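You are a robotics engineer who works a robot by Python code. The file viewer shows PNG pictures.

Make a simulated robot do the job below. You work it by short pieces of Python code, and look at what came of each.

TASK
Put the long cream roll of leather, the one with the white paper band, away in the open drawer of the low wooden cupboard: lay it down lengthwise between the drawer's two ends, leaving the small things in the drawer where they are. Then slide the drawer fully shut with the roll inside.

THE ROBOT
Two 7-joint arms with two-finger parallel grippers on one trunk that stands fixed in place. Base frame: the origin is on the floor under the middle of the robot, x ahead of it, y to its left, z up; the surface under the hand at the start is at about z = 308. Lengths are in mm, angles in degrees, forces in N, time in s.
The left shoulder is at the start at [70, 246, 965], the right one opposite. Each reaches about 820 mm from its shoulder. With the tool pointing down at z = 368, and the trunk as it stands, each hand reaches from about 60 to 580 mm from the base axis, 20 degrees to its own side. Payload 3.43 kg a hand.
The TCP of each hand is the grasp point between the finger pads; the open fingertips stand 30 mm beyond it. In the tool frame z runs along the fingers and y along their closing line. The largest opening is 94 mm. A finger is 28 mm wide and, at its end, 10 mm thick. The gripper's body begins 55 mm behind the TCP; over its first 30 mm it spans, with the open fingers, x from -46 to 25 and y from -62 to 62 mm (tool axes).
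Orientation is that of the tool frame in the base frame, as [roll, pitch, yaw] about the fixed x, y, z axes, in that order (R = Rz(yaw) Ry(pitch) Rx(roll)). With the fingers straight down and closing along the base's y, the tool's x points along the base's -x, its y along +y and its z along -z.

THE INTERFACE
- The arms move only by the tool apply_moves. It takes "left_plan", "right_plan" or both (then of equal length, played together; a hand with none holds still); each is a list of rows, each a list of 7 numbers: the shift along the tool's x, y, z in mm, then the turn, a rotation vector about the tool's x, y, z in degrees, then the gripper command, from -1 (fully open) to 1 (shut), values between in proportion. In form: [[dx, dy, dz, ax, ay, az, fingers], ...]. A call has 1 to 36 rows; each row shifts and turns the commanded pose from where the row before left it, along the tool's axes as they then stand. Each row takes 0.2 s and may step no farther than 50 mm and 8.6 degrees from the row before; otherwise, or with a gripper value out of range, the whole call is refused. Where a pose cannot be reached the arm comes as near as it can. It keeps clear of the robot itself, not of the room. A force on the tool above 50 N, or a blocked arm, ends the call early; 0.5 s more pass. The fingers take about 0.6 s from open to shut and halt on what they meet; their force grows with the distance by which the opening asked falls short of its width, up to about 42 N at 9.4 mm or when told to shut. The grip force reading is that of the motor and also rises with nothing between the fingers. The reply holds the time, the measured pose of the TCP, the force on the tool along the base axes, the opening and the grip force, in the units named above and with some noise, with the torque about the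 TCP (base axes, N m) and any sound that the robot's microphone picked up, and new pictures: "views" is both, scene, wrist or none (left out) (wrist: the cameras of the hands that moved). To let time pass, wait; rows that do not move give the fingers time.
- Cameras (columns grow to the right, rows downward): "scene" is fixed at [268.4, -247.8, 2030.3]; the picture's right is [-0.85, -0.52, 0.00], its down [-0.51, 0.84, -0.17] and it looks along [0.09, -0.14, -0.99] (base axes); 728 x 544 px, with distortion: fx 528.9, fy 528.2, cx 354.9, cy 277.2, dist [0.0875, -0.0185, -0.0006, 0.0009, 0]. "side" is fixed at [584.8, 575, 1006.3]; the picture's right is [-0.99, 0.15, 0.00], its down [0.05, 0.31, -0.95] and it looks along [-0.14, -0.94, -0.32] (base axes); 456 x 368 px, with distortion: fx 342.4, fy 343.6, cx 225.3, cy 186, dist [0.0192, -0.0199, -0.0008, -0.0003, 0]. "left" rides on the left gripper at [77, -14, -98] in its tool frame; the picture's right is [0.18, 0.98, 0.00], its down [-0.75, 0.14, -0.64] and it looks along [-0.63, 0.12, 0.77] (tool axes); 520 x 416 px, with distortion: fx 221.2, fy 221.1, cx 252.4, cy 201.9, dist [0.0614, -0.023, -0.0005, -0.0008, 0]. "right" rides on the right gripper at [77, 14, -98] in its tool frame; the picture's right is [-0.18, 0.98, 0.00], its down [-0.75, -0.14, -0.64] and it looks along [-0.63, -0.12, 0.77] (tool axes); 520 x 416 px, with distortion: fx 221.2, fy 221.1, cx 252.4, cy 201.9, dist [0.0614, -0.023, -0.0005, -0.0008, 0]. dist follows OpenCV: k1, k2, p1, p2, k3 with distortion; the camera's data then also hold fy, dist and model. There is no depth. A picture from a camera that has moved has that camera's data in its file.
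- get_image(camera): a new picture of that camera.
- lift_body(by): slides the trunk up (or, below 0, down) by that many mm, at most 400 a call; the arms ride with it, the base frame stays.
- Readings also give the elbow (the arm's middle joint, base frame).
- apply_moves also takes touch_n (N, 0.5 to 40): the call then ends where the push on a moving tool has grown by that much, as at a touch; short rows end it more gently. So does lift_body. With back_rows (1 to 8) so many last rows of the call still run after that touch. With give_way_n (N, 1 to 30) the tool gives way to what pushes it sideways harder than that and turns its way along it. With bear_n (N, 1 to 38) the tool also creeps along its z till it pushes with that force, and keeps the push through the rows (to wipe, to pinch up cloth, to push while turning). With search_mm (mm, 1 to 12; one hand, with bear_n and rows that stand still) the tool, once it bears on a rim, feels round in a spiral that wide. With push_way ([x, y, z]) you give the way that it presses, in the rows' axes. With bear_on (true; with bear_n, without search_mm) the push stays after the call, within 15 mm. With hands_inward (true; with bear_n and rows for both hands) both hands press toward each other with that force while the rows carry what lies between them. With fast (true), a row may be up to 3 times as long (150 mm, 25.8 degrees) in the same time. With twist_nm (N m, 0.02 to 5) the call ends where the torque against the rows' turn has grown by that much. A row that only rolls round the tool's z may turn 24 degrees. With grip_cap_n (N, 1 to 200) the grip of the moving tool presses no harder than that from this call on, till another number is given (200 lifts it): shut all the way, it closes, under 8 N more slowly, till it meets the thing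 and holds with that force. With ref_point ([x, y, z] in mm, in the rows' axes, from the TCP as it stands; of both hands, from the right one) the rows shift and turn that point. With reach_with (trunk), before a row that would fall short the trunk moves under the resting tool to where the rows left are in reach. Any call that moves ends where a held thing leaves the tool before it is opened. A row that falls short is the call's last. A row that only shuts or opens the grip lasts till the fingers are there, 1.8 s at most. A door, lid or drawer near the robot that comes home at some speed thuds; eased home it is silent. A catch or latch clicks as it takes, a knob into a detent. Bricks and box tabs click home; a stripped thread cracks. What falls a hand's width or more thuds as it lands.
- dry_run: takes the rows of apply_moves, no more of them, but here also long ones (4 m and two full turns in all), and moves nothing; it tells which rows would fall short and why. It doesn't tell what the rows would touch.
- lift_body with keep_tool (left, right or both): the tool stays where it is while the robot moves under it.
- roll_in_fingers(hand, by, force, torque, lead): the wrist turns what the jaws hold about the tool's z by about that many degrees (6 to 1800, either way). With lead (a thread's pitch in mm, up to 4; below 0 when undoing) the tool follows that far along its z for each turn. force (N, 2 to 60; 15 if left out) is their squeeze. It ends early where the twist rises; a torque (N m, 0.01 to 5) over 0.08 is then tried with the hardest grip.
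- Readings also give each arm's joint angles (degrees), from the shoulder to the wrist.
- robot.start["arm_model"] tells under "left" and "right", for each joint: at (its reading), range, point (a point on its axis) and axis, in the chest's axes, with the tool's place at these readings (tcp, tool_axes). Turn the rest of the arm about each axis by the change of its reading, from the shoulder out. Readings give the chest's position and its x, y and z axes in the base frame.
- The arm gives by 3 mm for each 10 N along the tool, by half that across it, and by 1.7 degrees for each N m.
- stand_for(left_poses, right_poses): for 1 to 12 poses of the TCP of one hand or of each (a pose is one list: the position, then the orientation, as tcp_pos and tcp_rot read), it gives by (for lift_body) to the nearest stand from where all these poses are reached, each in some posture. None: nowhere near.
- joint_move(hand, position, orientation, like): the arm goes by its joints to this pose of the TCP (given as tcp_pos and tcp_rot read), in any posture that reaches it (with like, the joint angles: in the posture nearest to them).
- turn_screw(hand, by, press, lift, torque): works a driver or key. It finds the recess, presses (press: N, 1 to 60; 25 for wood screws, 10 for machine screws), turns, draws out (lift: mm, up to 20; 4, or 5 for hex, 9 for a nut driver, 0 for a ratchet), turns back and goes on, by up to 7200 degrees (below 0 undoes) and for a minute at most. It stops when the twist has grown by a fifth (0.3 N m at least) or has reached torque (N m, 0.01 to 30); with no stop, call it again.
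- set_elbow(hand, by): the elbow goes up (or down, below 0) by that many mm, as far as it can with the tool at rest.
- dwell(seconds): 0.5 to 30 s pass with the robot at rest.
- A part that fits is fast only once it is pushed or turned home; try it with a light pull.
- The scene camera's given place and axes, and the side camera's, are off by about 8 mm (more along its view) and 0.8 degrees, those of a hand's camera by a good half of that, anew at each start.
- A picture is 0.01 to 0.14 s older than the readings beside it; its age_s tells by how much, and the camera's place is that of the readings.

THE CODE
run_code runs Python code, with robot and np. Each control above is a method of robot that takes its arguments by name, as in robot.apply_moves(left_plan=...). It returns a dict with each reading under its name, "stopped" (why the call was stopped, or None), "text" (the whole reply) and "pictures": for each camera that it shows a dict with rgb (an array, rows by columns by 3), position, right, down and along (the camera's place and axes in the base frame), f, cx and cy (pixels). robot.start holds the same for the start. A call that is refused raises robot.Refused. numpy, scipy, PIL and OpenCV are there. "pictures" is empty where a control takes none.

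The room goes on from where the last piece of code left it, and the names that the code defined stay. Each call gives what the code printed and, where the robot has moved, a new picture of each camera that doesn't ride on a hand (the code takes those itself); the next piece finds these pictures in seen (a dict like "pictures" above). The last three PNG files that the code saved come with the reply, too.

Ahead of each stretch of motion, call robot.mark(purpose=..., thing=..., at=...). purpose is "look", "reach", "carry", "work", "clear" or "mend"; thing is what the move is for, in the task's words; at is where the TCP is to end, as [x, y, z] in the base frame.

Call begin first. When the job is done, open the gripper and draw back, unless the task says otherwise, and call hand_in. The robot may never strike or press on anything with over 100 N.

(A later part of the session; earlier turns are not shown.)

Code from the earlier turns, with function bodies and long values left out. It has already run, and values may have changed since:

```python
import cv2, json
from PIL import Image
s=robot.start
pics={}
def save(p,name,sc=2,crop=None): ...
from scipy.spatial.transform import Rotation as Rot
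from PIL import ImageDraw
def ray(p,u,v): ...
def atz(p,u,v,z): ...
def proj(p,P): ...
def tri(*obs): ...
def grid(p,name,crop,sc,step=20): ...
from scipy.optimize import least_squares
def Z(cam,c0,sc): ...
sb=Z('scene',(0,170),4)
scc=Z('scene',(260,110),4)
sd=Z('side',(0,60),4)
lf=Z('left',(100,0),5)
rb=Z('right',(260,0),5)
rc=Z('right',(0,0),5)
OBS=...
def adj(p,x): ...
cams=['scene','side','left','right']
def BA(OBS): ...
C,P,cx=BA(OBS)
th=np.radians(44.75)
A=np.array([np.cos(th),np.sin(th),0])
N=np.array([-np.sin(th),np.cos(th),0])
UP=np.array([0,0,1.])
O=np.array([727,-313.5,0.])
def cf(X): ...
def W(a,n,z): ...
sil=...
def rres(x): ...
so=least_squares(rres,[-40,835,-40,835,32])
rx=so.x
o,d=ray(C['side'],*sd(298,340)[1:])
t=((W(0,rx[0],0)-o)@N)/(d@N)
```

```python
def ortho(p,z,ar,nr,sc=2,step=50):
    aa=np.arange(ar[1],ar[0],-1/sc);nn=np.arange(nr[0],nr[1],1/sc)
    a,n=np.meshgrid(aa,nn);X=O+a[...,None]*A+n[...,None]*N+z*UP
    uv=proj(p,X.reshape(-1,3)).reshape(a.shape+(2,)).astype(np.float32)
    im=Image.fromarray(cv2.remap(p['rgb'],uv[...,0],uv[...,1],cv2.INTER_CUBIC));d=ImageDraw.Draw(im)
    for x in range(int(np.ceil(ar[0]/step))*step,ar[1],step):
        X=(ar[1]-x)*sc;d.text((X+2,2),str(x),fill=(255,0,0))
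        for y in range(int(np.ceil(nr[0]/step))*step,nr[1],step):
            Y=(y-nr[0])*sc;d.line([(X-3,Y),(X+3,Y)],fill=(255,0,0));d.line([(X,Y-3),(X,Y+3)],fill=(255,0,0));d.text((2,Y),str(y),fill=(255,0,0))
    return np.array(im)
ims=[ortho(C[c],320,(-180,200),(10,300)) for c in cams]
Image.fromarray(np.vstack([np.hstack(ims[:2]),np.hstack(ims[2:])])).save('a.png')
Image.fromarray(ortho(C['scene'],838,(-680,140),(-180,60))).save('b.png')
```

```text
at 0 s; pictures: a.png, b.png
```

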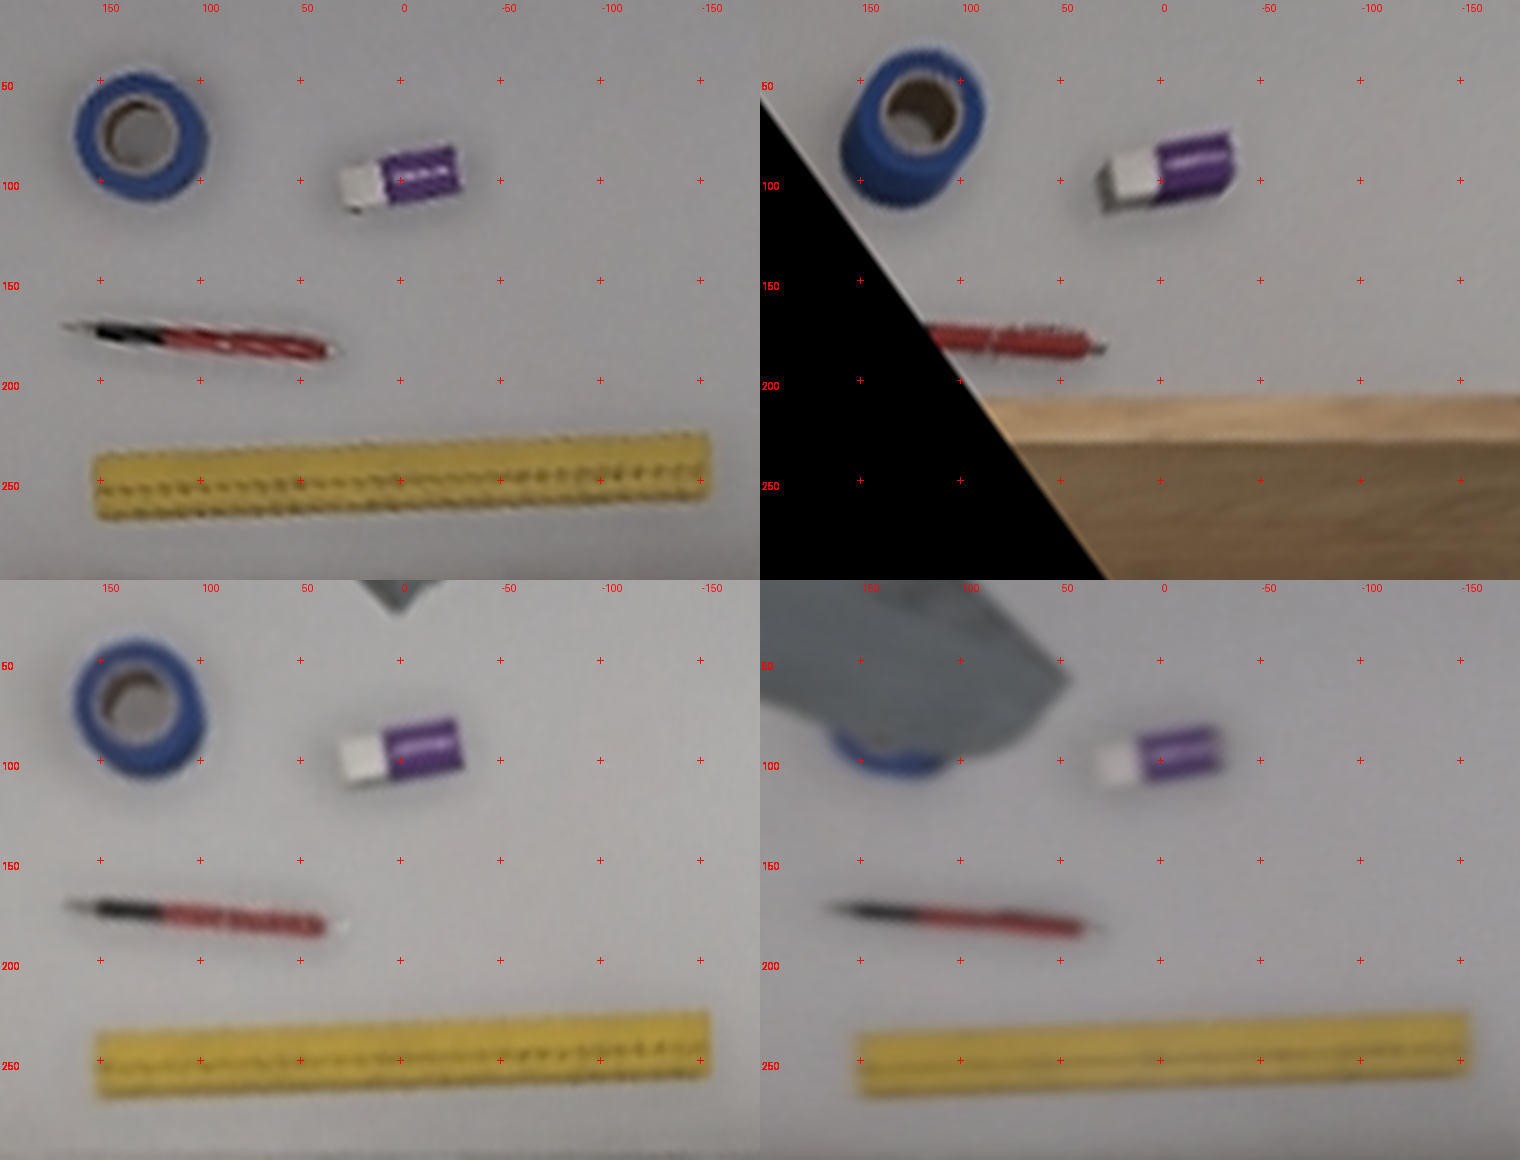

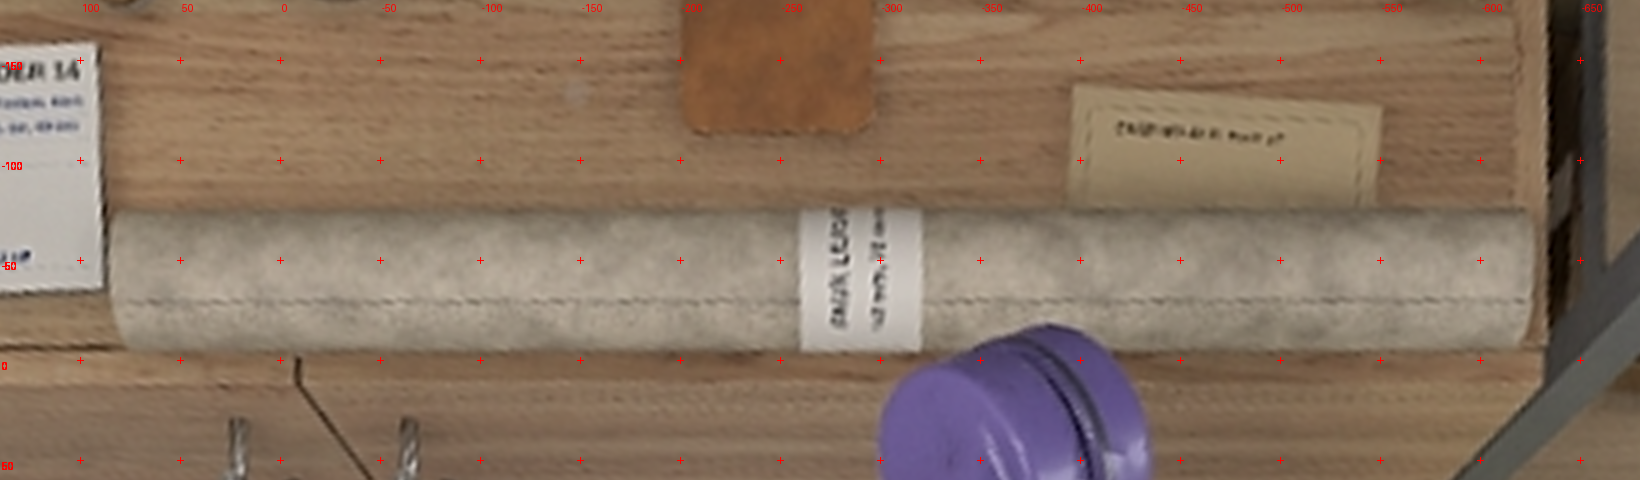

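```python
from scipy.spatial.transform import Slerp
from scipy.interpolate import CubicSpline
def pose(r,h='right'): return np.array(r[h+'_tcp_pos'],float),Rot.from_euler('xyz',r[h+'_tcp_rot'],degrees=True)
def rows_from(p0,R0,poses,g):
    rows=[];g=np.broadcast_to(g,len(poses))
    for (p,R),gi in zip(poses,g):
        rows.append([float(v) for v in np.r_[R0.inv().apply(p-p0),(R0.inv()*R).as_rotvec(degrees=True),gi]]);p0,R0=p,R
    return rows
def ease(n):
    t=np.arange(1,n+1)/n; return .5-.5*np.cos(np.pi*t)
def trap(n,k=3):
    v=np.minimum(np.minimum((np.arange(n)+.5)/k,(n-np.arange(n)-.5)/k),1);return np.cumsum(v)/v.sum()
def bez(ctrl,m=400):
    t=np.linspace(0,1,m)[:,None];c=[np.array(x,float)[None]*np.ones((m,1)) for x in ctrl]
    while len(c)>1: c=[(1-t)*a+t*b for a,b in zip(c[:-1],c[1:])]
    return c[0]
def along(curve,fr):
    L=np.r_[0,np.cumsum(np.linalg.norm(np.diff(curve,axis=0),axis=1))]
    return np.stack([np.interp(fr*L[-1],L,curve[:,i]) for i in range(3)],1)
def slerp(R0,R1,fr): return Slerp([0,1],Rot.concatenate([R0,R1]))(np.clip(fr,0,1))
def Rdown(yaw=0): return Rot.from_euler('z',yaw,degrees=True)*Rot.from_matrix(np.stack([-A,N,-UP],1))
def show(r,h='right'):
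    p,R=pose(r,h);F=np.array(r[h+'_contact_force']);T=np.array(r[h+'_ft_torque'])
    print('t',r['t'],'stopped',r['stopped'],'cf',cf(p),'rot',r[h+'_tcp_rot'],'F(a,n,z)',np.round([F@A,F@N,F[2]],1),'T',np.round([T@A,T@N,T[2]],2),'w',r[h+'_width'],'gf',r[h+'_gripper_force'],'q',r[h+'_joint angles'],'elbow',cf(r[h+'_elbow']),'chest',r['chest position'])
p0,R0=pose(s)
wp=[(W(-270,-39,925),Rdown()),(W(-270,-39,842),Rdown()),(W(-270,-39,890),Rdown()),(W(-250,165,890),Rdown(2)),(W(-240,160,600),Rdown(2)),(W(-240,160,345),Rdown(2)),(W(-240,160,560),Rdown(2))]
print(robot.dry_run(right_plan=rows_from(p0,R0,wp,-1))['text'])
def Rpush(tilt,roll=0,yaw=0):
    # tool z points toward the cupboard, 'tilt' deg from straight down; roll 0: fingers close across the handle bar
    return Rot.from_euler('z',yaw,degrees=True)*Rot.from_rotvec(-A*tilt,degrees=True)*Rdown()*Rot.from_euler('z',roll,degrees=True)
print(Rpush(50).as_matrix()[:,2]@np.stack([A,N,UP],1))
for tilt in [30,45,60,75,90]:
  for roll in [0,90,-90]:
    R=Rpush(tilt,roll);e=list(R.as_euler('xyz',degrees=True))
    r=robot.stand_for(right_poses=[list(W(0,n,391))+e for n in [420,387,300,200,100,35]])
    print(tilt,roll,r['text'][:200])
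```

```text
every row is in reach
[ 2.88323445e-17 -7.66044443e-01 -6.42787610e-01]
30 0 by: None
30 90 by: -300.0
30 -90 by: -400.0
45 0 by: -300.0
45 90 by: -300.0
45 -90 by: -400.0
60 0 by: -300.0
60 90 by: -300.0
60 -90 by: -400.0
75 0 by: -300.0
75 90 by: -300.0
75 -90 by: -400.0
90 0 by: None
90 90 by: -300.0
90 -90 by: -300.0
at 0 s; pictures: scene, side
```

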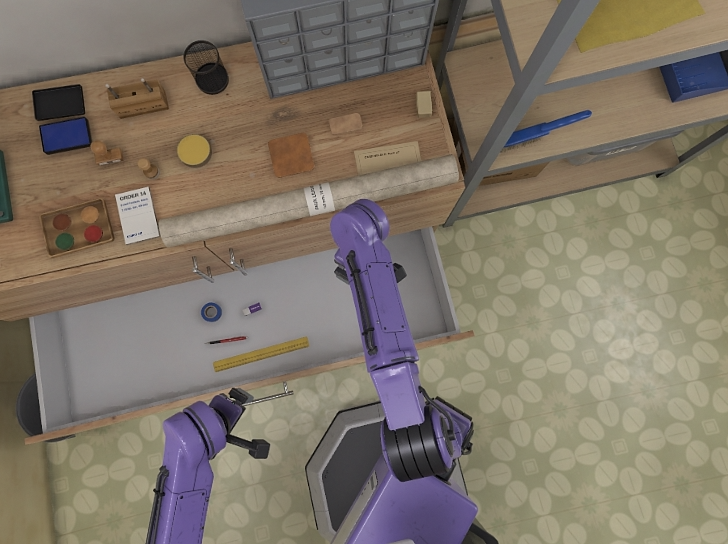

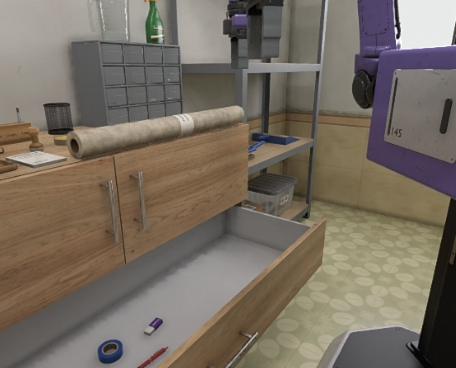

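```python
tgt=W(-270,-39,925)
n=10;fr=ease(n)
pts=along(bez([p0,W(-275,-25,1010),tgt]),fr);Rs=slerp(R0,Rdown(),fr)
rows=rows_from(p0,R0,list(zip(pts,Rs)),-1)
print(np.round(rows,1))
robot.mark(purpose='reach',thing='cream roll of leather',at=[float(v) for v in W(-270,-39,842)])
r=robot.apply_moves(right_plan=rows,views='none');show(r)
cmd=(tgt,Rdown())
h1=robot.get_image(camera='right')['pictures']['right']
grid(h1,'a.png',(60,0,440,300),4)
```

```text
[[ -5.3  -2.6   0.9   0.   -0.   -1.1  -1. ]
 [-15.2  -7.7   2.9   0.   -0.   -3.2  -1. ]
 [-22.8 -13.2   5.4   0.   -0.   -5.   -1. ]
 [-26.8 -18.8   8.5   0.   -0.   -6.2  -1. ]
 [-26.5 -23.3  12.6   0.   -0.   -6.9  -1. ]
 [-22.2 -24.8  17.3   0.   -0.   -6.9  -1. ]
 [-14.9 -21.3  21.5   0.   -0.   -6.2  -1. ]
 [ -7.3 -13.3  22.    0.   -0.   -5.   -1. ]
 [ -2.4  -5.4  16.2   0.   -0.   -3.2  -1. ]
 [ -0.4  -1.2   5.8   0.   -0.   -1.1  -1. ]]
t 2.5 stopped None cf [-269.5  -41.2  921.3] rot [179.8, 0.2, -135.3] F(a,n,z) [-0.2 -0.2  0. ] T [0. 0. 0.] w 94.1 gf 0.1 q [133.2, 16.7, -31.6, 51.0, 42.6, -98.0, -50.1] elbow [-335.7  290.  1132.8] chest [0.0, 0.6, 965.0]
at 2 s; pictures: scene, side, a.png
```

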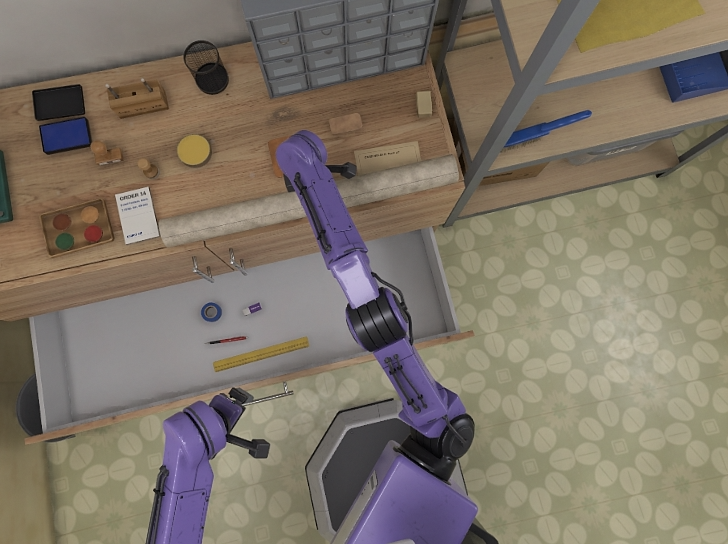

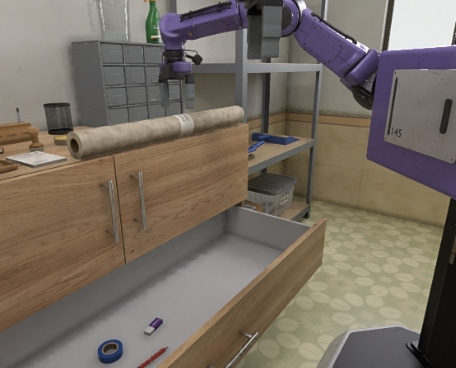

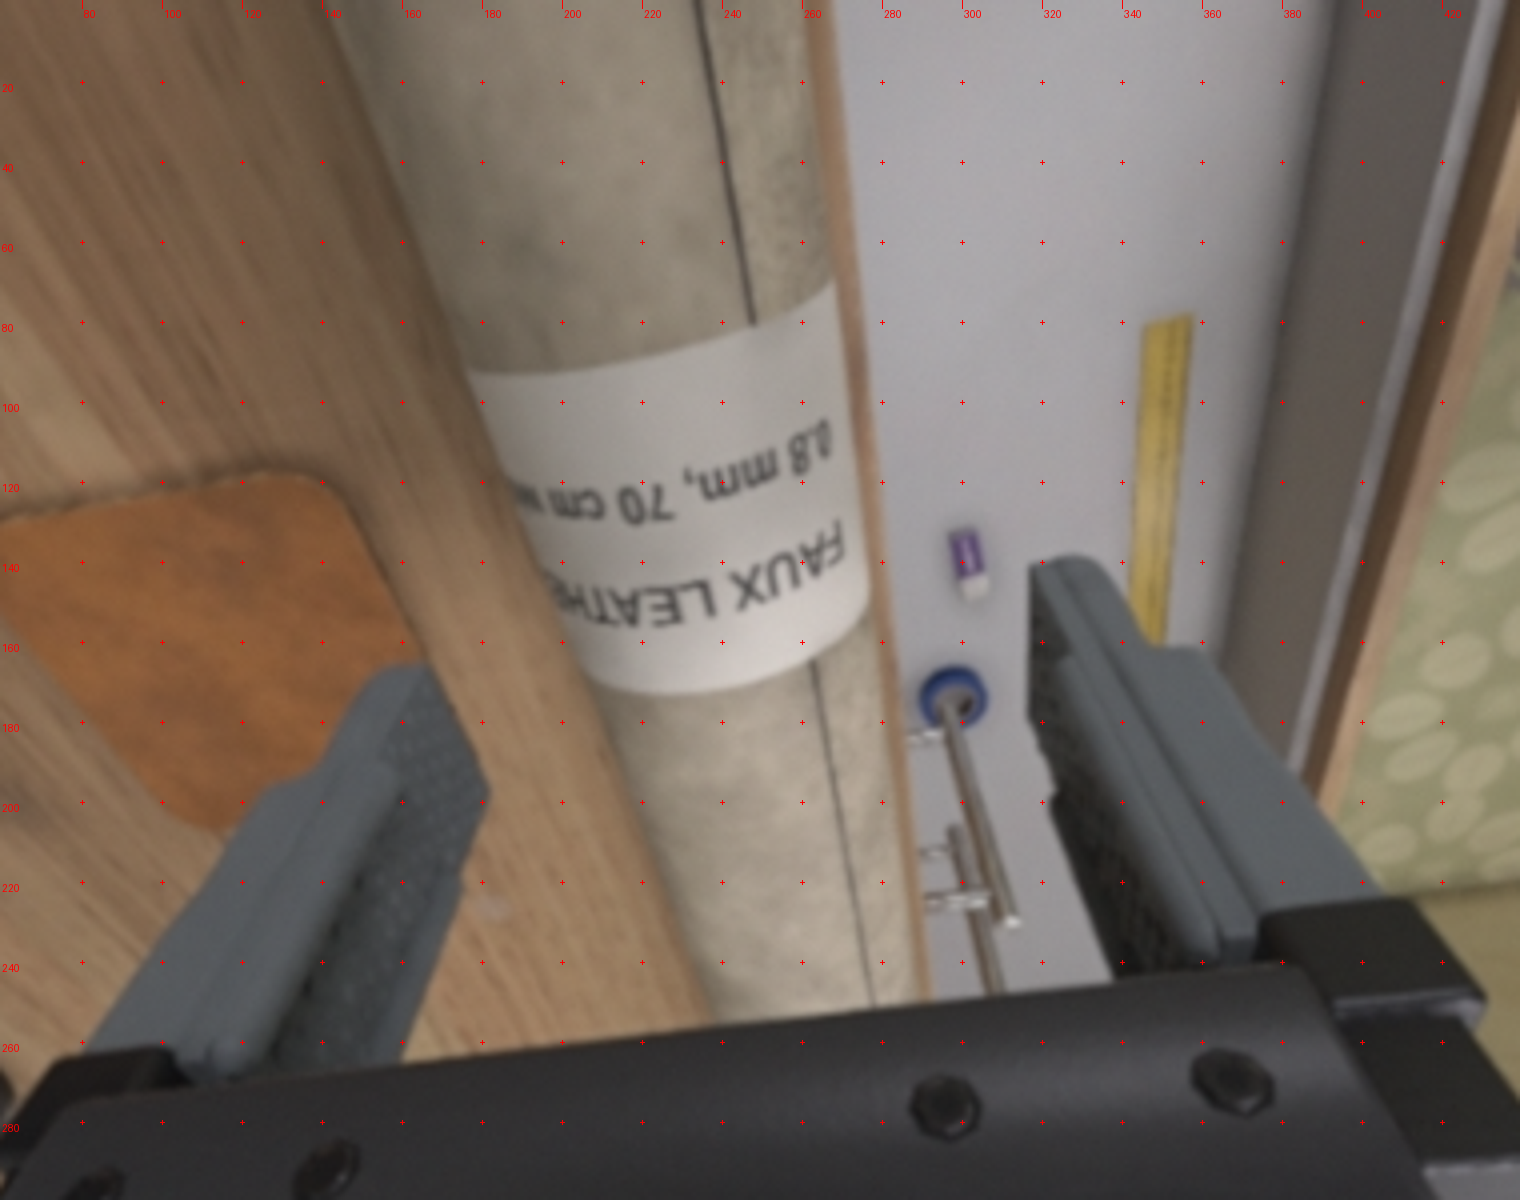

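```python
pics['r1']=h1
r1=Z('r1',(60,0),4)
OBS['rulRB'].append(r1(1143,325));OBS['rulRF'].append(r1(1194,313));OBS['eraser'].append(r1(968,563));OBS['tape'].append(r1(954,701))
OBS['dhRT'].append(r1(1009,920));OBS['dhLB'].append(r1(955,826));
OBS['seamR']=[r1(753,325),scc(295,367)];OBS['seamL']=[r1(813,660),scc(192,389)]
OBS.pop('inLFbot',None)
phys={'scene':0,'side':1,'left':2,'right':3,'r1':3}
def adjc(p,x):
    B=np.stack([p['right'],p['down'],p['along']],1); return adj(p,np.r_[B@x[:3],B@x[3:]])
pt,Rt=pose(r)
tips=[((1,-47),r1(428,663)),((-1,-47),r1(490,795)),((1,47),r1(1030,567)),((-1,47),r1(1030,715))]
for (sx,y),ob in tips: print(proj(h1,pt+Rt.apply([sx*14,y,30])),ob)
sil2=sil+[r1(340,40),r1(468,370),r1(590,680),r1(715,1015),r1(806,20),r1(835,280),r1(873,600),r1(917,995)]
def BA2():
    names=list(OBS)
    X0=np.array([tri(*[(pics[c],u,v) for c,u,v in OBS[n]])[0] for n in names])
    def getC(x): return {c:adjc(pics[c],x[6*i:6*i+6]) for c,i in phys.items()}
    def res(x):
        C=getC(x);r=[]
        for i in range(4):
            k=1 if i<2 else .55
            r+=list(x[6*i:6*i+3]/(np.array([5,5,8])*k))+list(x[6*i+3:6*i+6]/(.55*k))
        y=x[24:30];X=x[30:].reshape(-1,3)
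        for n,Pp in zip(names,X):
            for c,u,v in OBS[n]: r+=list((proj(C[c],Pp)[0]-[u,v])/.5)
        for (sx,yy),(c,u,v) in tips: r+=list((proj(C[c],pt+Rt.apply([sx*y[5],yy,30]))[0]-[u,v])/1.5)
        q0=W(0,y[0],y[1]);q1=W(-600,y[2],y[3]);e=(q1-q0)/np.linalg.norm(q1-q0)
        r.append((y[1]-y[3])/1.5)
        for c,u,v in sil2:
            o,d=ray(C[c],u,v);m=np.cross(d,e);m/=np.linalg.norm(m);r.append((abs((o-q0)@m)-y[4])/(.6 if c=='r1' else 1.5))
        return np.array(r)
    so=least_squares(res,np.r_[np.zeros(24),rx,13,X0.ravel()],loss='soft_l1');x=so.x;C=getC(x)
    print(x[:24].reshape(4,6).round(2),'roll',x[24:30].round(1))
    P={}
    for n,X in zip(names,x[30:].reshape(-1,3)):
        P[n]=X;print(n,cf(X),[round(float(np.linalg.norm(proj(C[c],X)[0]-[u,v])),1) for c,u,v in OBS[n]])
    for (sx,y),ob in tips: print(proj(C['r1'],pt+Rt.apply([sx*x[29],y,30])),ob)
    return C,P,x[:24].reshape(4,6),x[24:30]
C,P,cx,ry=BA2()
```

```text
[[174.47603214 163.39869606]] ('r1', 166.5, 165.25)
[[190.07157995 196.19359069]] ('r1', 182.0, 198.25)
[[320.11760971 138.65919167]] ('r1', 317.0, 141.25)
[[319.51721131 176.75386792]] ('r1', 317.0, 178.25)
[[-3.22 -6.9  -3.93  0.47 -0.13 -0.43]
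 [-1.16  4.09  2.72 -0.16  0.14  0.36]
 [-3.63  1.46 13.19 -0.51 -0.24 -0.36]
 [ 1.76 -2.84  3.56 -0.38  0.63 -0.12]] roll [-46.9 834.1 -50.5 835.7  33.2  13.6]
rulLB [160.5 228.7 313.1] [0.2, 0.2, 0.1]
rulLF [158.6 260.2 308.9] [0.1, 0.1, 0.0]
rulRB [-148.6  216.1  310.8] [0.2, 0.4, 0.3, 0.3]
rulRF [-149.5  248.1  313.8] [0.1, 0.2, 0.2, 0.2]
tape [134.5  69.9 327.1] [0.1, 0.3, 0.0, 0.4]
eraser [  4.6  88.7 317.3] [0.3, 0.2, 0.1, 0.2, 0.2]
penR [ 42.9 175.8 314.9] [0.4, 0.7, 0.6, 0.8]
hR [-78.6 378.9 383. ] [0.4, 0.3, 0.2, 0.2]
hL [ 86.7 378.2 384.9] [0.4, 0.3]
frRo [-638.   336.4  477.6] [0.0, 0.0]
frLi [646.6 326.1 481.7] [0.3, 0.3, 0.8]
frLo [646.4 341.4 481.3] [0.2, 0.2]
knot [408.3 330.  480.8] [0.2, 0.2, 0.1]
gapT [  6.2  -8.9 794.9] [0.4, 0.3, 0.1]
gapB [  7.   -8.8 483.9] [0.5, 0.5]
doorRB [-637.7  -11.7  480.2] [0.1, 0.1]
doorRT [-636.2  -12.9  798.1] [0.1, 0.1]
dhLT [ 52.2  33.4 750.5] [0.1, 0.1]
dhLB [ 52.3  31.9 583. ] [0.2, 0.2, 0.2]
dhRT [-40.5  32.7 749.6] [0.7, 0.6, 0.4]
dhRB [-40.6  30.8 581.1] [0.5, 0.6]
postRT [-39.6  -6.8 732.2] [0.0, 0.3, 0.4]
postRB [-39.6  -6.4 604.2] [0.1, 0.4, 0.4]
inLFtop [610.7 315.4 442. ] [0.3, 0.3]
seamR [-313.9  -29.9  855. ] [0.1, 0.7]
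seamL [-253.8  -29.   859.1] [0.1, 0.5]
[[167.12856981 165.51810489]] ('r1', 166.5, 165.25)
[[183.29668975 197.9376141 ]] ('r1', 182.0, 198.25)
[[316.47203744 141.17495445]] ('r1', 317.0, 141.25)
[[315.88337823 178.62129828]] ('r1', 317.0, 178.25)
at 2 s; pictures: none, as the robot has not moved
```

```python
q0=W(0,ry[0],ry[1]);q1=W(-600,ry[2],ry[3])
O=(P['gapT']+P['gapB'])/2*[1,1,0]
th=np.radians(45.0);A=np.array([np.cos(th),np.sin(th),0]);N=np.array([-np.sin(th),np.cos(th),0])
print(O,cf(q0),cf(q1),'tcp',cf(pt),'cmd',cf(cmd[0]))
for n in P: print(n,cf(P[n]))
for nm,ob in dict(L=sb(640,250),R=scc(790,235),bL=scc(188,365),bR=scc(291,345)).items():
    print(nm,cf(atz(C[ob[0]],ob[1],ob[2],868)))
o,d=ray(C['side'],*sd(298,340)[1:]); t=((q0-o)@N)/(d@N); print(cf(o+t*d))
for nm,ob,z in [('inRtop',scc(783,880),440),('inRtop2',scc(672,472),440),('inLtop',sb(133,590),440),('inRbot',scc(750,880),308),('inRbot2',scc(643,480),308)]:
    print(nm,cf(atz(C[ob[0]],ob[1],ob[2],z)))
sp=adjc(seen['side'],cx[1])
grid(sp,'a.png',(140,50,230,150),10,step=10)
print(proj(sp,[pt+Rt.apply([sx*14,y,30]) for y in (-47,47) for sx in (1,-1)]))
Image.fromarray(ortho(C['r1'],835,(-370,-150),(-140,60),sc=4,step=10)).save('b.png')
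```

```text
[ 737.8983968  -315.12194938    0.        ] [ -6.8 -38.1 834.1] [-606.8  -39.   835.7] tcp [-276.2  -31.2  921.3] cmd [-276.7  -29.   925. ]
rulLB [154.9 236.8 313.1]
rulLF [153.2 268.4 308.9]
rulRB [-154.2  225.6  310.8]
rulRF [-155.   257.6  313.8]
tape [128.3  78.2 327.1]
eraser [ -1.6  97.6 317.3]
penR [ 37.1 184.5 314.9]
hR [-83.5 388.  383. ]
hL [ 81.8 386.7 384.9]
frRo [-643.1  348.1  477.6]
frLi [641.5 332.2 481.7]
frLo [641.3 347.5 481.3]
knot [403.2 337.  480.8]
gapT [-4.000e-01 -0.000e+00  7.949e+02]
gapB [4.000e-01 0.000e+00 4.839e+02]
doorRB [-6.443e+02 -1.000e-01  4.802e+02]
doorRT [-642.8   -1.3  798.1]
dhLT [ 45.8  42.1 750.5]
dhLB [ 45.9  40.5 583. ]
dhRT [-46.9  41.7 749.6]
dhRB [-47.1  39.9 581.1]
postRT [-46.2   2.2 732.2]
postRB [-46.2   2.6 604.2]
inLFtop [605.5 321.6 442. ]
seamR [-320.6  -19.6  855. ]
seamL [-260.5  -19.1  859.1]
L [ 75.6 -31.8 868. ]
R [-617.2  -25.5  868. ]
bL [-261.9  -29.6  868. ]
bR [-322.1  -27.8  868. ]
[ 77.2 -38.1 833.2]
inRtop [-602.6  319.3  440. ]
inRtop2 [-601.8   -6.1  440. ]
inLtop [604.9  -5.8 440. ]
inRbot [-603.1  308.9  308. ]
inRbot2 [-602.8  -36.4  308. ]
[[169.80169045 106.15704899]
 [163.47970508 106.85845028]
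 [191.57437459 107.77028953]
 [185.38362988 108.54411452]]
at 2 s; pictures: a.png, b.png
```

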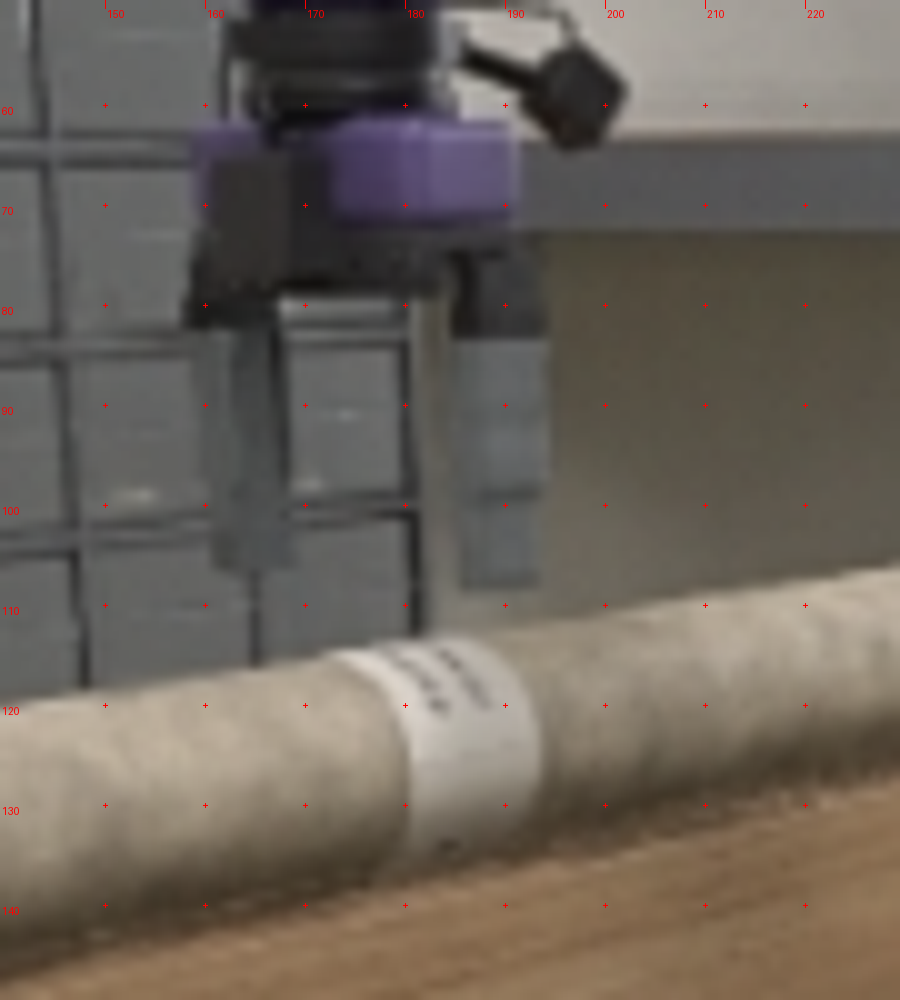

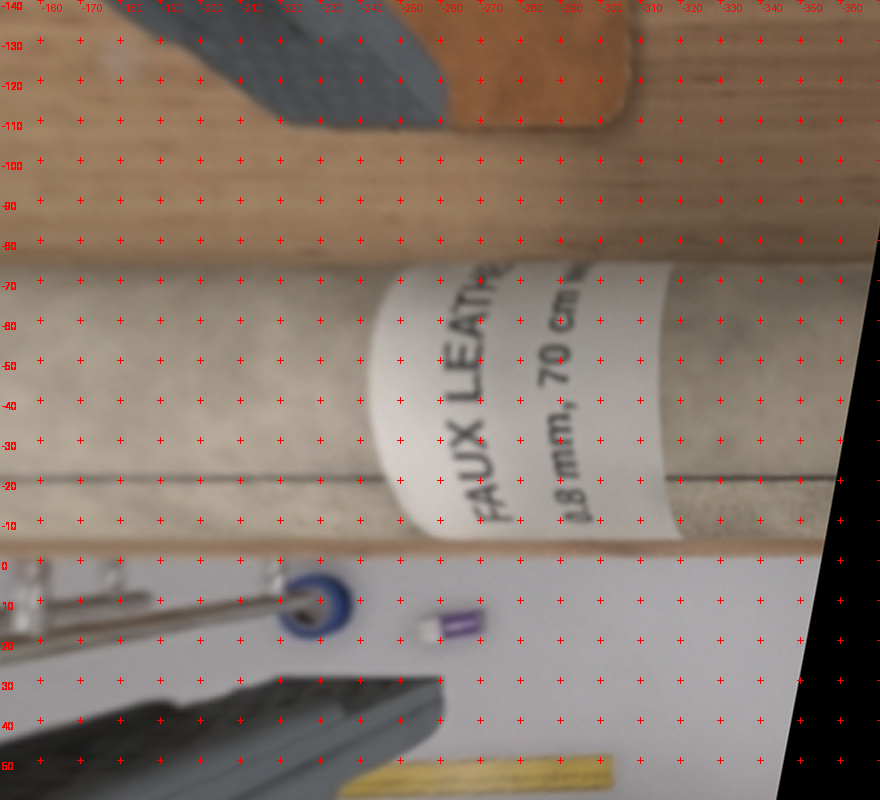

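```python
p0,R0=pose(r)
tgt=W(-270,-39,839);n=6;fr=ease(n)
pts=along(bez([p0,W(-270,-39,905),W(-270,-39,890),tgt]),fr);Rs=slerp(R0,Rdown(),fr*2)
rows=rows_from(p0,R0,list(zip(pts,Rs)),-1)
robot.mark(purpose='reach',thing='cream roll of leather',at=[float(v) for v in tgt])
r=robot.apply_moves(right_plan=rows,views='none');show(r)
if r['stopped'] is None and np.linalg.norm(r['right_contact_force'])<4 and np.linalg.norm(pose(r)[0]-tgt)<6:
    r=robot.apply_moves(right_plan=[[0,0,0,0,0,0,g] for g in (-.7,-.5,-.3,1)],views='none');show(r)
print(r['text'])
h2=robot.get_image(camera='right')['pictures']['right'];save(h2,'a.png')
```

```text
t 4.1 stopped None cf [-270.9  -36.8  842.2] rot [-179.8, 0.1, -134.8] F(a,n,z) [ 0.1 -0.3  0. ] T [ 0.01  0.03 -0.01] w 94.1 gf 0.1 q [126.7, 17.3, -29.9, 54.5, 39.6, -85.5, -56.4] elbow [-327.3  281.7 1107.2] chest [0.0, 0.6, 965.0]
t 5.5 stopped None cf [-270.9  -37.1  842.2] rot [-179.9, 0.1, -134.9] F(a,n,z) [0.3 0.7 1.4] T [ 0.01  0.01 -0.01] w 70.9 gf 41.3 q [126.6, 17.4, -29.8, 54.2, 39.7, -85.7, -56.3] elbow [-330.1  287.2 1105.8] chest [0.0, 0.7, 965.0]
t: 5.5
left_tcp_pos: [420.5, -52.1, 1055.2]
left_tcp_rot: [179.9, 0.1, -179.9]
left_contact_force: [0.6, -0.5, 0.3]
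left_mean force: [0.0, 0.11, 0.11]
left_ft_torque: [-0.03, 0.0, 0.02]
left_width: 93.8
left_gripper_force: 0.0
left_joint angles: [136.7, 4.5, 79.3, 72.3, 93.7, 122.5, -155.3]
left_elbow: [273.4, 239.0, 1173.7]
right_tcp_pos: [572.6, -532.9, 842.2]
right_tcp_rot: [-179.9, 0.1, -134.9]
right_contact_force: [-0.3, 0.7, 1.4]
right_mean force: [-0.01, -0.07, 0.02]
right_ft_torque: [0.0, 0.02, -0.01]
right_width: 70.9
right_gripper_force: 41.3
right_joint angles: [126.6, 17.4, -29.8, 54.2, 39.7, -85.7, -56.3]
right_elbow: [301.4, -345.4, 1105.8]
right joints allow a turn about the tool's z of: [230.0, -140.0]
trunk travel left (down, up): [-545.0, 295.0]
chest position: [0.0, 0.7, 965.0]
chest axes: [[1.0, 0.0, -0.0001], [0.0, 1.0, 0.0001], [0.0001, -0.0001, 1.0]]
at 6 s; pictures: scene, side, a.png
```

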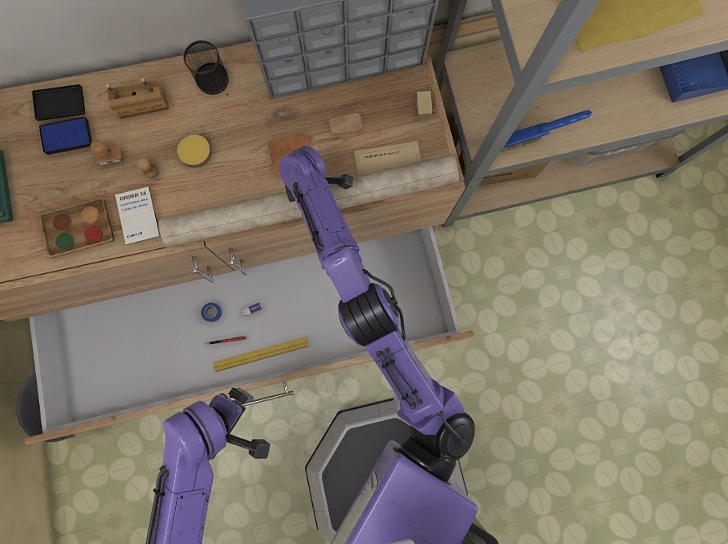

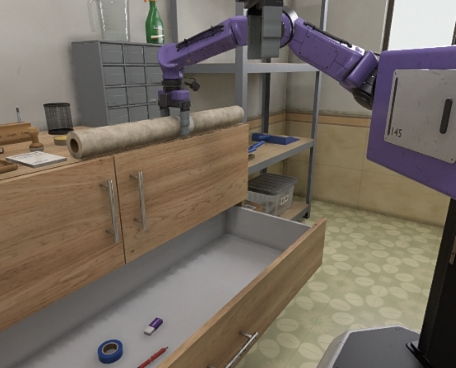

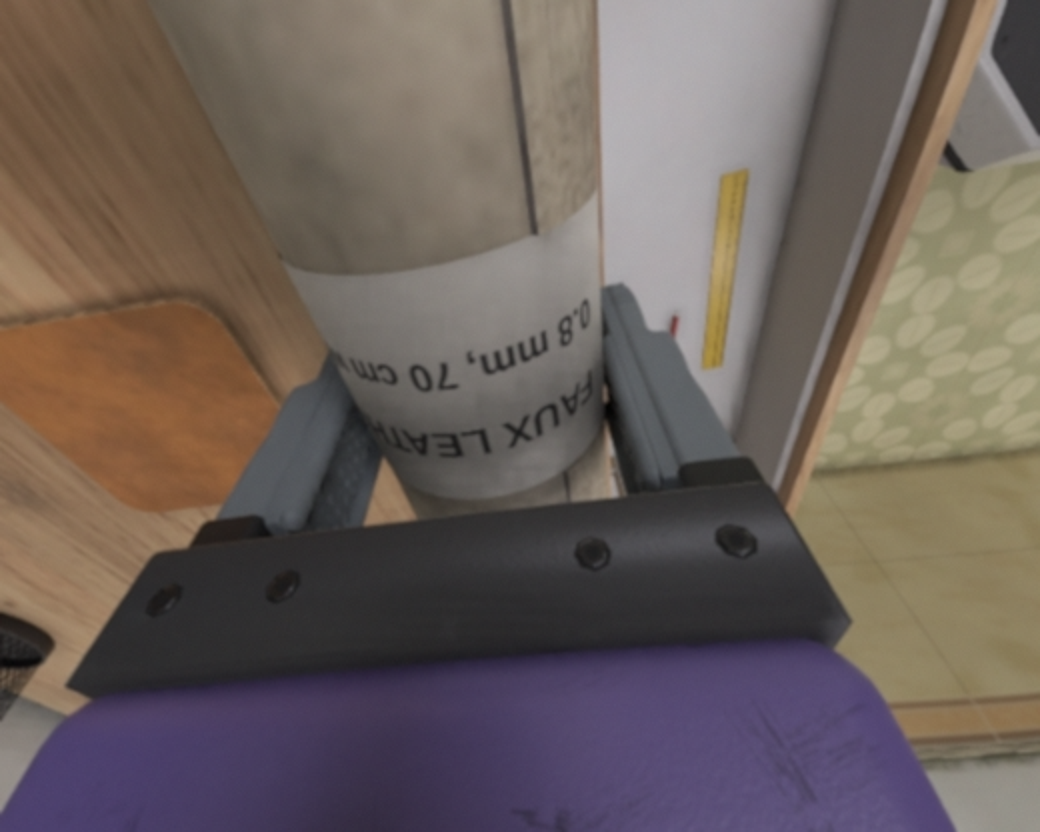

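```python
def advance(cmd,rows):
    p,R=cmd
    for w in rows: p=p+R.apply(w[:3]);R=R*Rot.from_rotvec(w[3:6],degrees=True)
    return p,R
cmd=advance(cmd,rows);print(cf(cmd[0]),cmd[1].as_euler('xyz',degrees=True))
def roll_in_tool(hp,r,pts,rad):
    c=adjc(hp,cx[3]);p,R=pose(r)
    def f(x):
        a=p+R.apply([0,x[0],x[1]]);e=R.apply([1,x[2],x[3]]);e/=np.linalg.norm(e);o_=[]
        for u,v in pts:
            o,d=ray(c,u,v);m=np.cross(d,e);m/=np.linalg.norm(m);o_.append(abs((o-a)@m)-rad)
        return o_
    so=least_squares(f,[0,8,0,0]);print(rad,so.x[:2].round(1),np.degrees(so.x[2:]).round(2),np.round(so.fun,1))
pp=[(x/2-.5,y/2-.5) for x,y in [(155,10),(215,130),(278,255),(415,512),(597,10),(598,190),(612,480)]]
for rad in (33,35.5,36.5): roll_in_tool(h2,r,pp,rad)
grid(seen['side'],'a.png',(140,70,230,160),10,step=10)
grid(h2,'b.png',(60,0,400,280),4)
```

```text
[-270.8  -37.1  842.7] [-179.80104871   -0.20104324 -134.95069811]
33 [-1.5  5.4] [-0.29  0.3 ] [-0.3 -0.   0.5 -0.1  0.4 -0.5  0.1]
35.5 [-2.9 13. ] [-0.29  0.3 ] [-0.3 -0.   0.5 -0.2  0.4 -0.5  0.1]
36.5 [-3.5 16. ] [-0.29  0.3 ] [-0.4 -0.   0.5 -0.2  0.4 -0.5  0.1]
at 6 s; pictures: a.png, b.png
```

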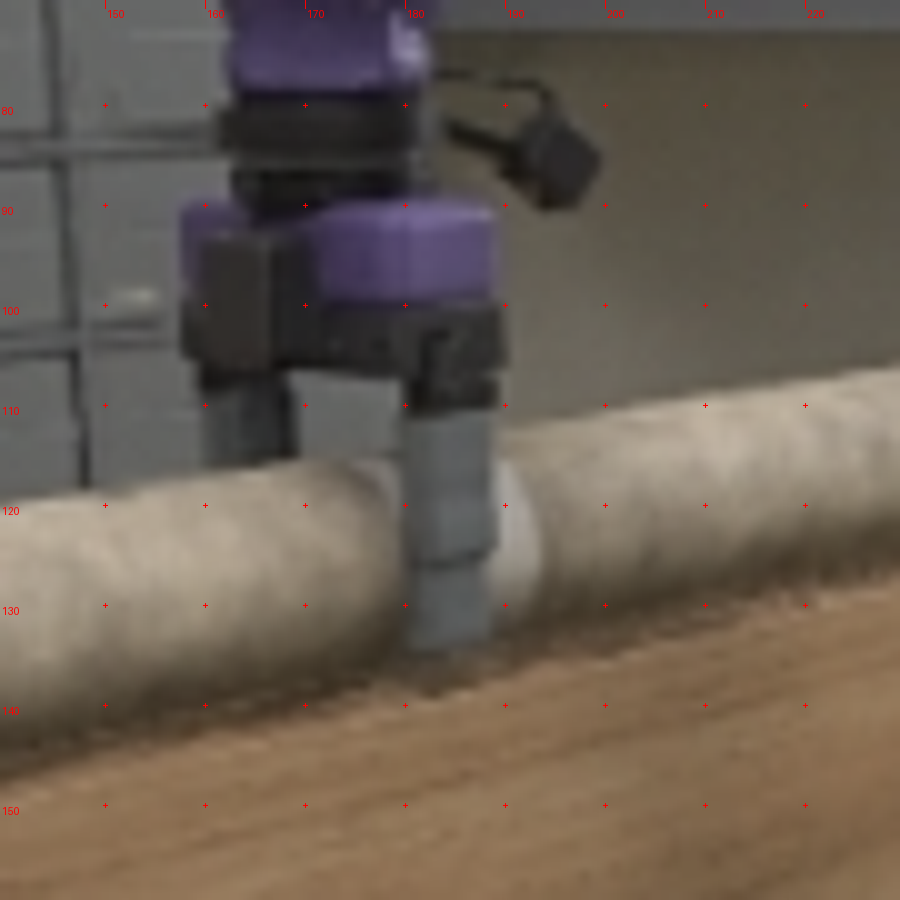

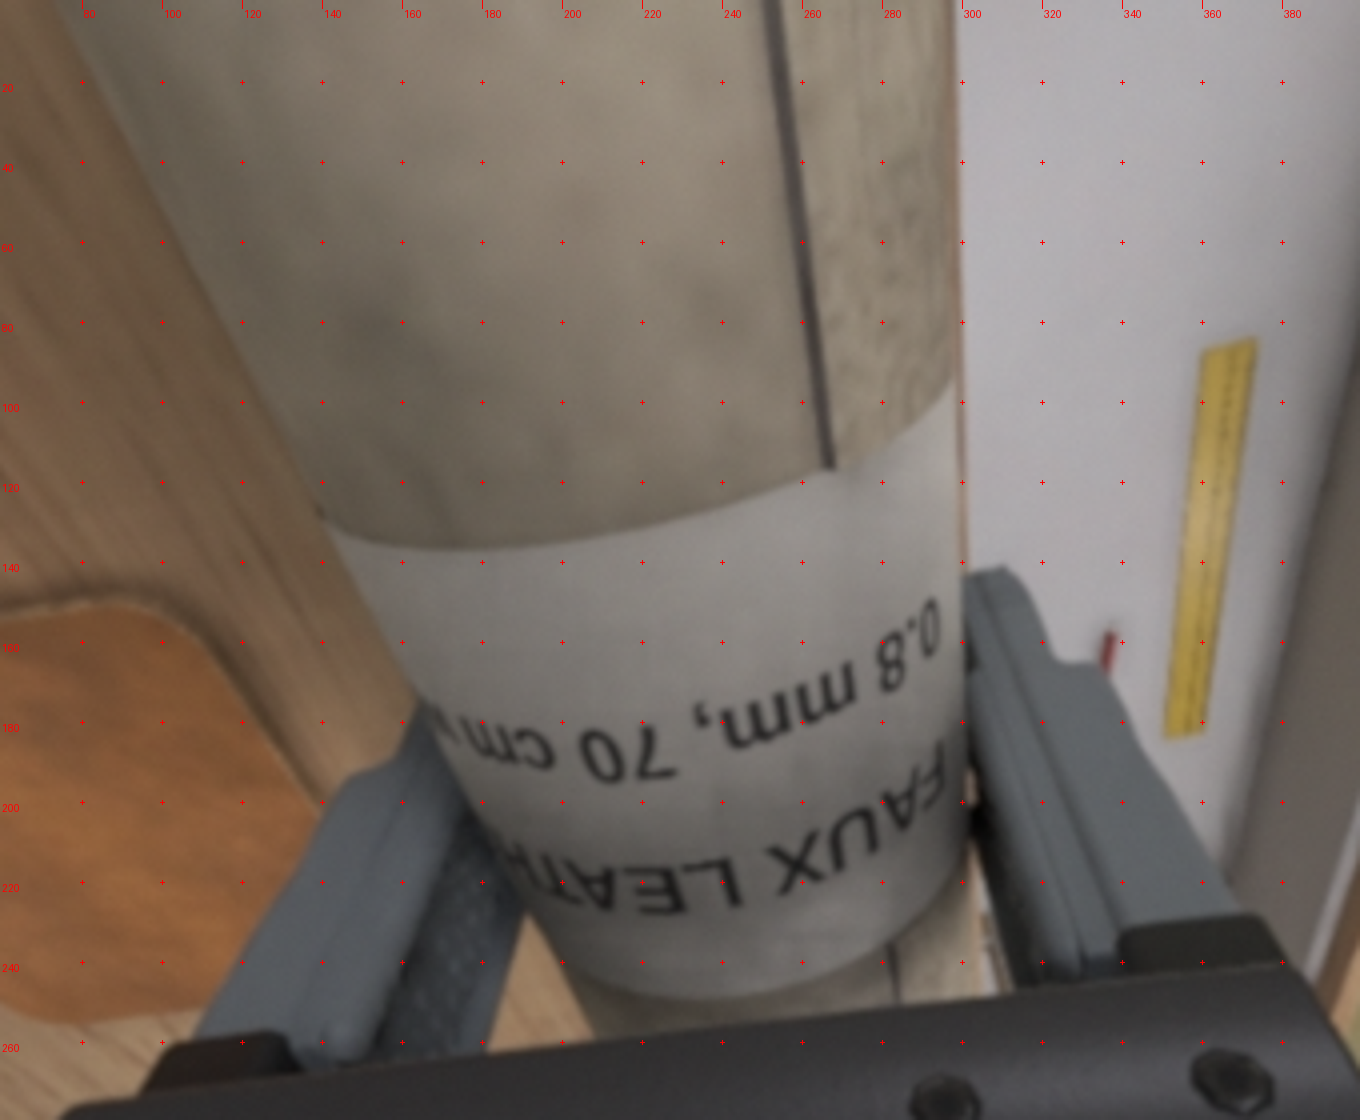

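```python
def go(rows,**kw):
    global cmd,r
    r=robot.apply_moves(right_plan=rows,views='none',**kw);show(r)
    cmd=advance(cmd,rows) if r['stopped'] is None else pose(r)
    extra=[k for k in r if k not in s and 'mean' not in k and 'allow' not in k]
    if extra: print({k:r[k] for k in extra})
    return r
robot.mark(purpose='carry',thing='cream roll of leather',at=[float(v) for v in W(-238,160,350)])
p0,R0=cmd
fr=ease(5);pts=along(bez([p0,p0+30*UP,p0+42*UP+6*N]),fr)
go(rows_from(p0,R0,[(p,R0) for p in pts],1))
h3=robot.get_image(camera='right')['pictures']['right'];save(h3,'a.png')
```

```text
t 7.6 stopped None cf [-271.9  -31.9  883.3] rot [-179.7, -0.1, -134.9] F(a,n,z) [-0.7 -0.3 -8.8] T [0.03 0.01 0.02] w 70.9 gf 41.7 q [131.4, 16.4, -30.2, 54.6, 39.4, -90.5, -53.3] elbow [-335.4  294.8 1125.6] chest [1.2, -0.9, 964.5]
at 8 s; pictures: scene, side, a.png
```

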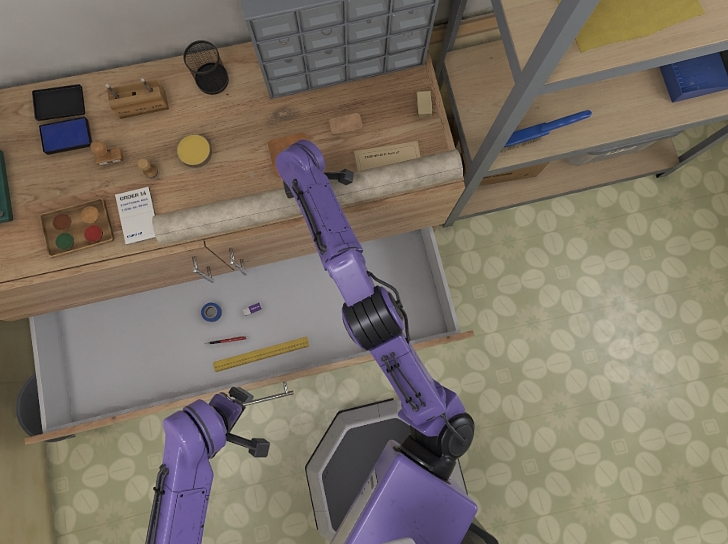

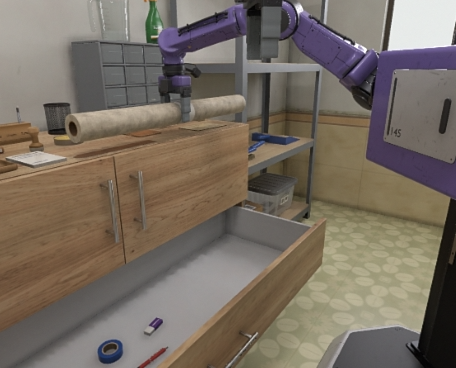

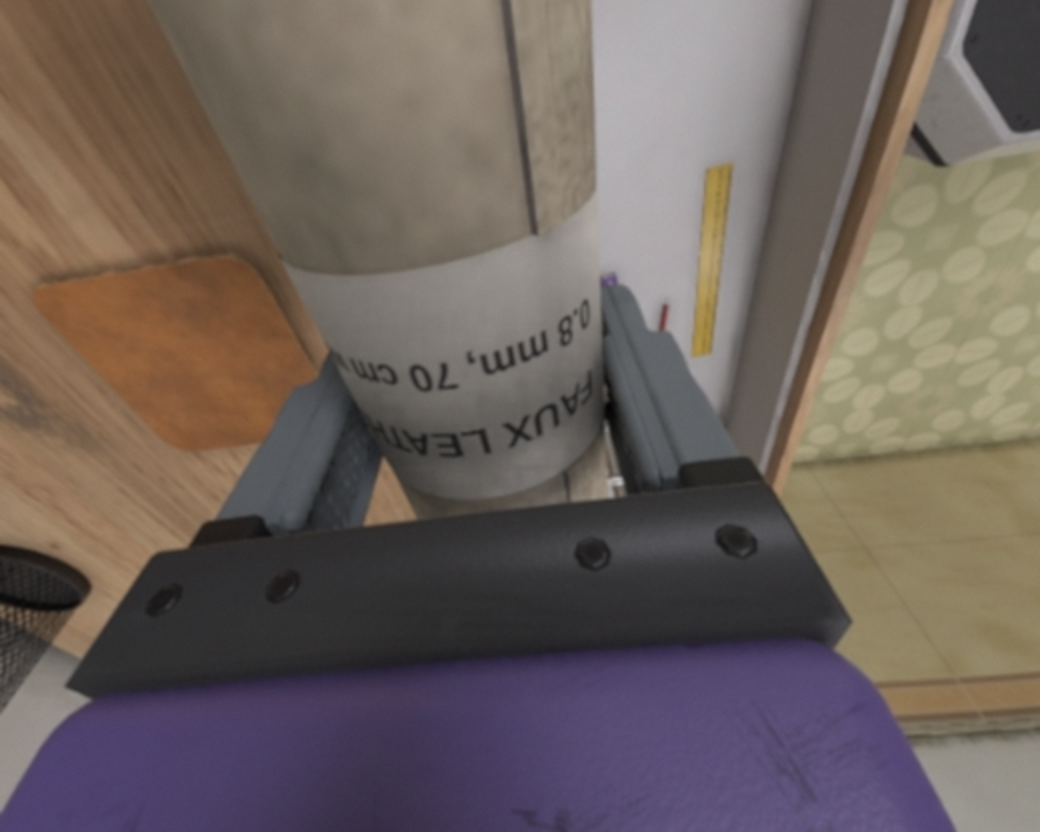

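```python
p0,R0=cmd
tgt=W(-232,166,388);Rt=Rdown(-3.3)
n=24;fr=trap(n,5)
curve=bez([p0,W(-250,150,925),W(-232,185,900),W(-232,166,780),W(-232,166,650),tgt])
pts=along(curve,fr);Rs=slerp(R0,Rt,fr*1.8)
rows=rows_from(p0,R0,list(zip(pts,Rs)),1)
print(np.array([cf(p) for p in pts]))
d=robot.dry_run(right_plan=rows)['text'];print(d)
if 'every row' in d:
    go(rows)
    h4=robot.get_image(camera='right')['pictures']['right'];save(h4,'a.png')
    l4=robot.get_image(camera='left')['pictures']['left'];grid(l4,'b.png',(100,0,300,200),5)
```

```text
[[-270.4  -27.6  885.5]
 [-269.1  -17.3  887.7]
 [-267.    -0.   891.2]
 [-263.8   24.2  895.3]
 [-259.3   55.6  898.9]
 [-253.6   90.6  898.5]
 [-247.1  123.8  888.6]
 [-241.2  147.9  863.9]
 [-237.4  159.8  830.9]
 [-235.2  164.9  795.9]
 [-233.9  167.   760.5]
 [-233.1  167.6  725. ]
 [-232.6  167.6  689.5]
 [-232.3  167.3  654.1]
 [-232.2  166.9  618.6]
 [-232.1  166.6  583.1]
 [-232.   166.3  547.6]
 [-232.   166.2  512.2]
 [-232.   166.1  476.7]
 [-232.   166.   444.8]
 [-232.   166.   419.9]
 [-232.   166.   402.2]
 [-232.   166.   391.5]
 [-232.   166.   388. ]]
every row is in reach
t 13.5 stopped None cf [-229.8  165.1  386.9] rot [179.9, -0.2, -138.2] F(a,n,z) [-0.5  0.2 -9.6] T [ 0.01 -0.04  0.02] w 70.9 gf 41.6 q [79.9, 6.9, -10.6, 64.4, 43.0, -22.1, -76.9] elbow [-257.4  295.5  884.3] chest [1.1, -0.6, 964.8]
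at 13 s; pictures: scene, side, a.png, b.png
```

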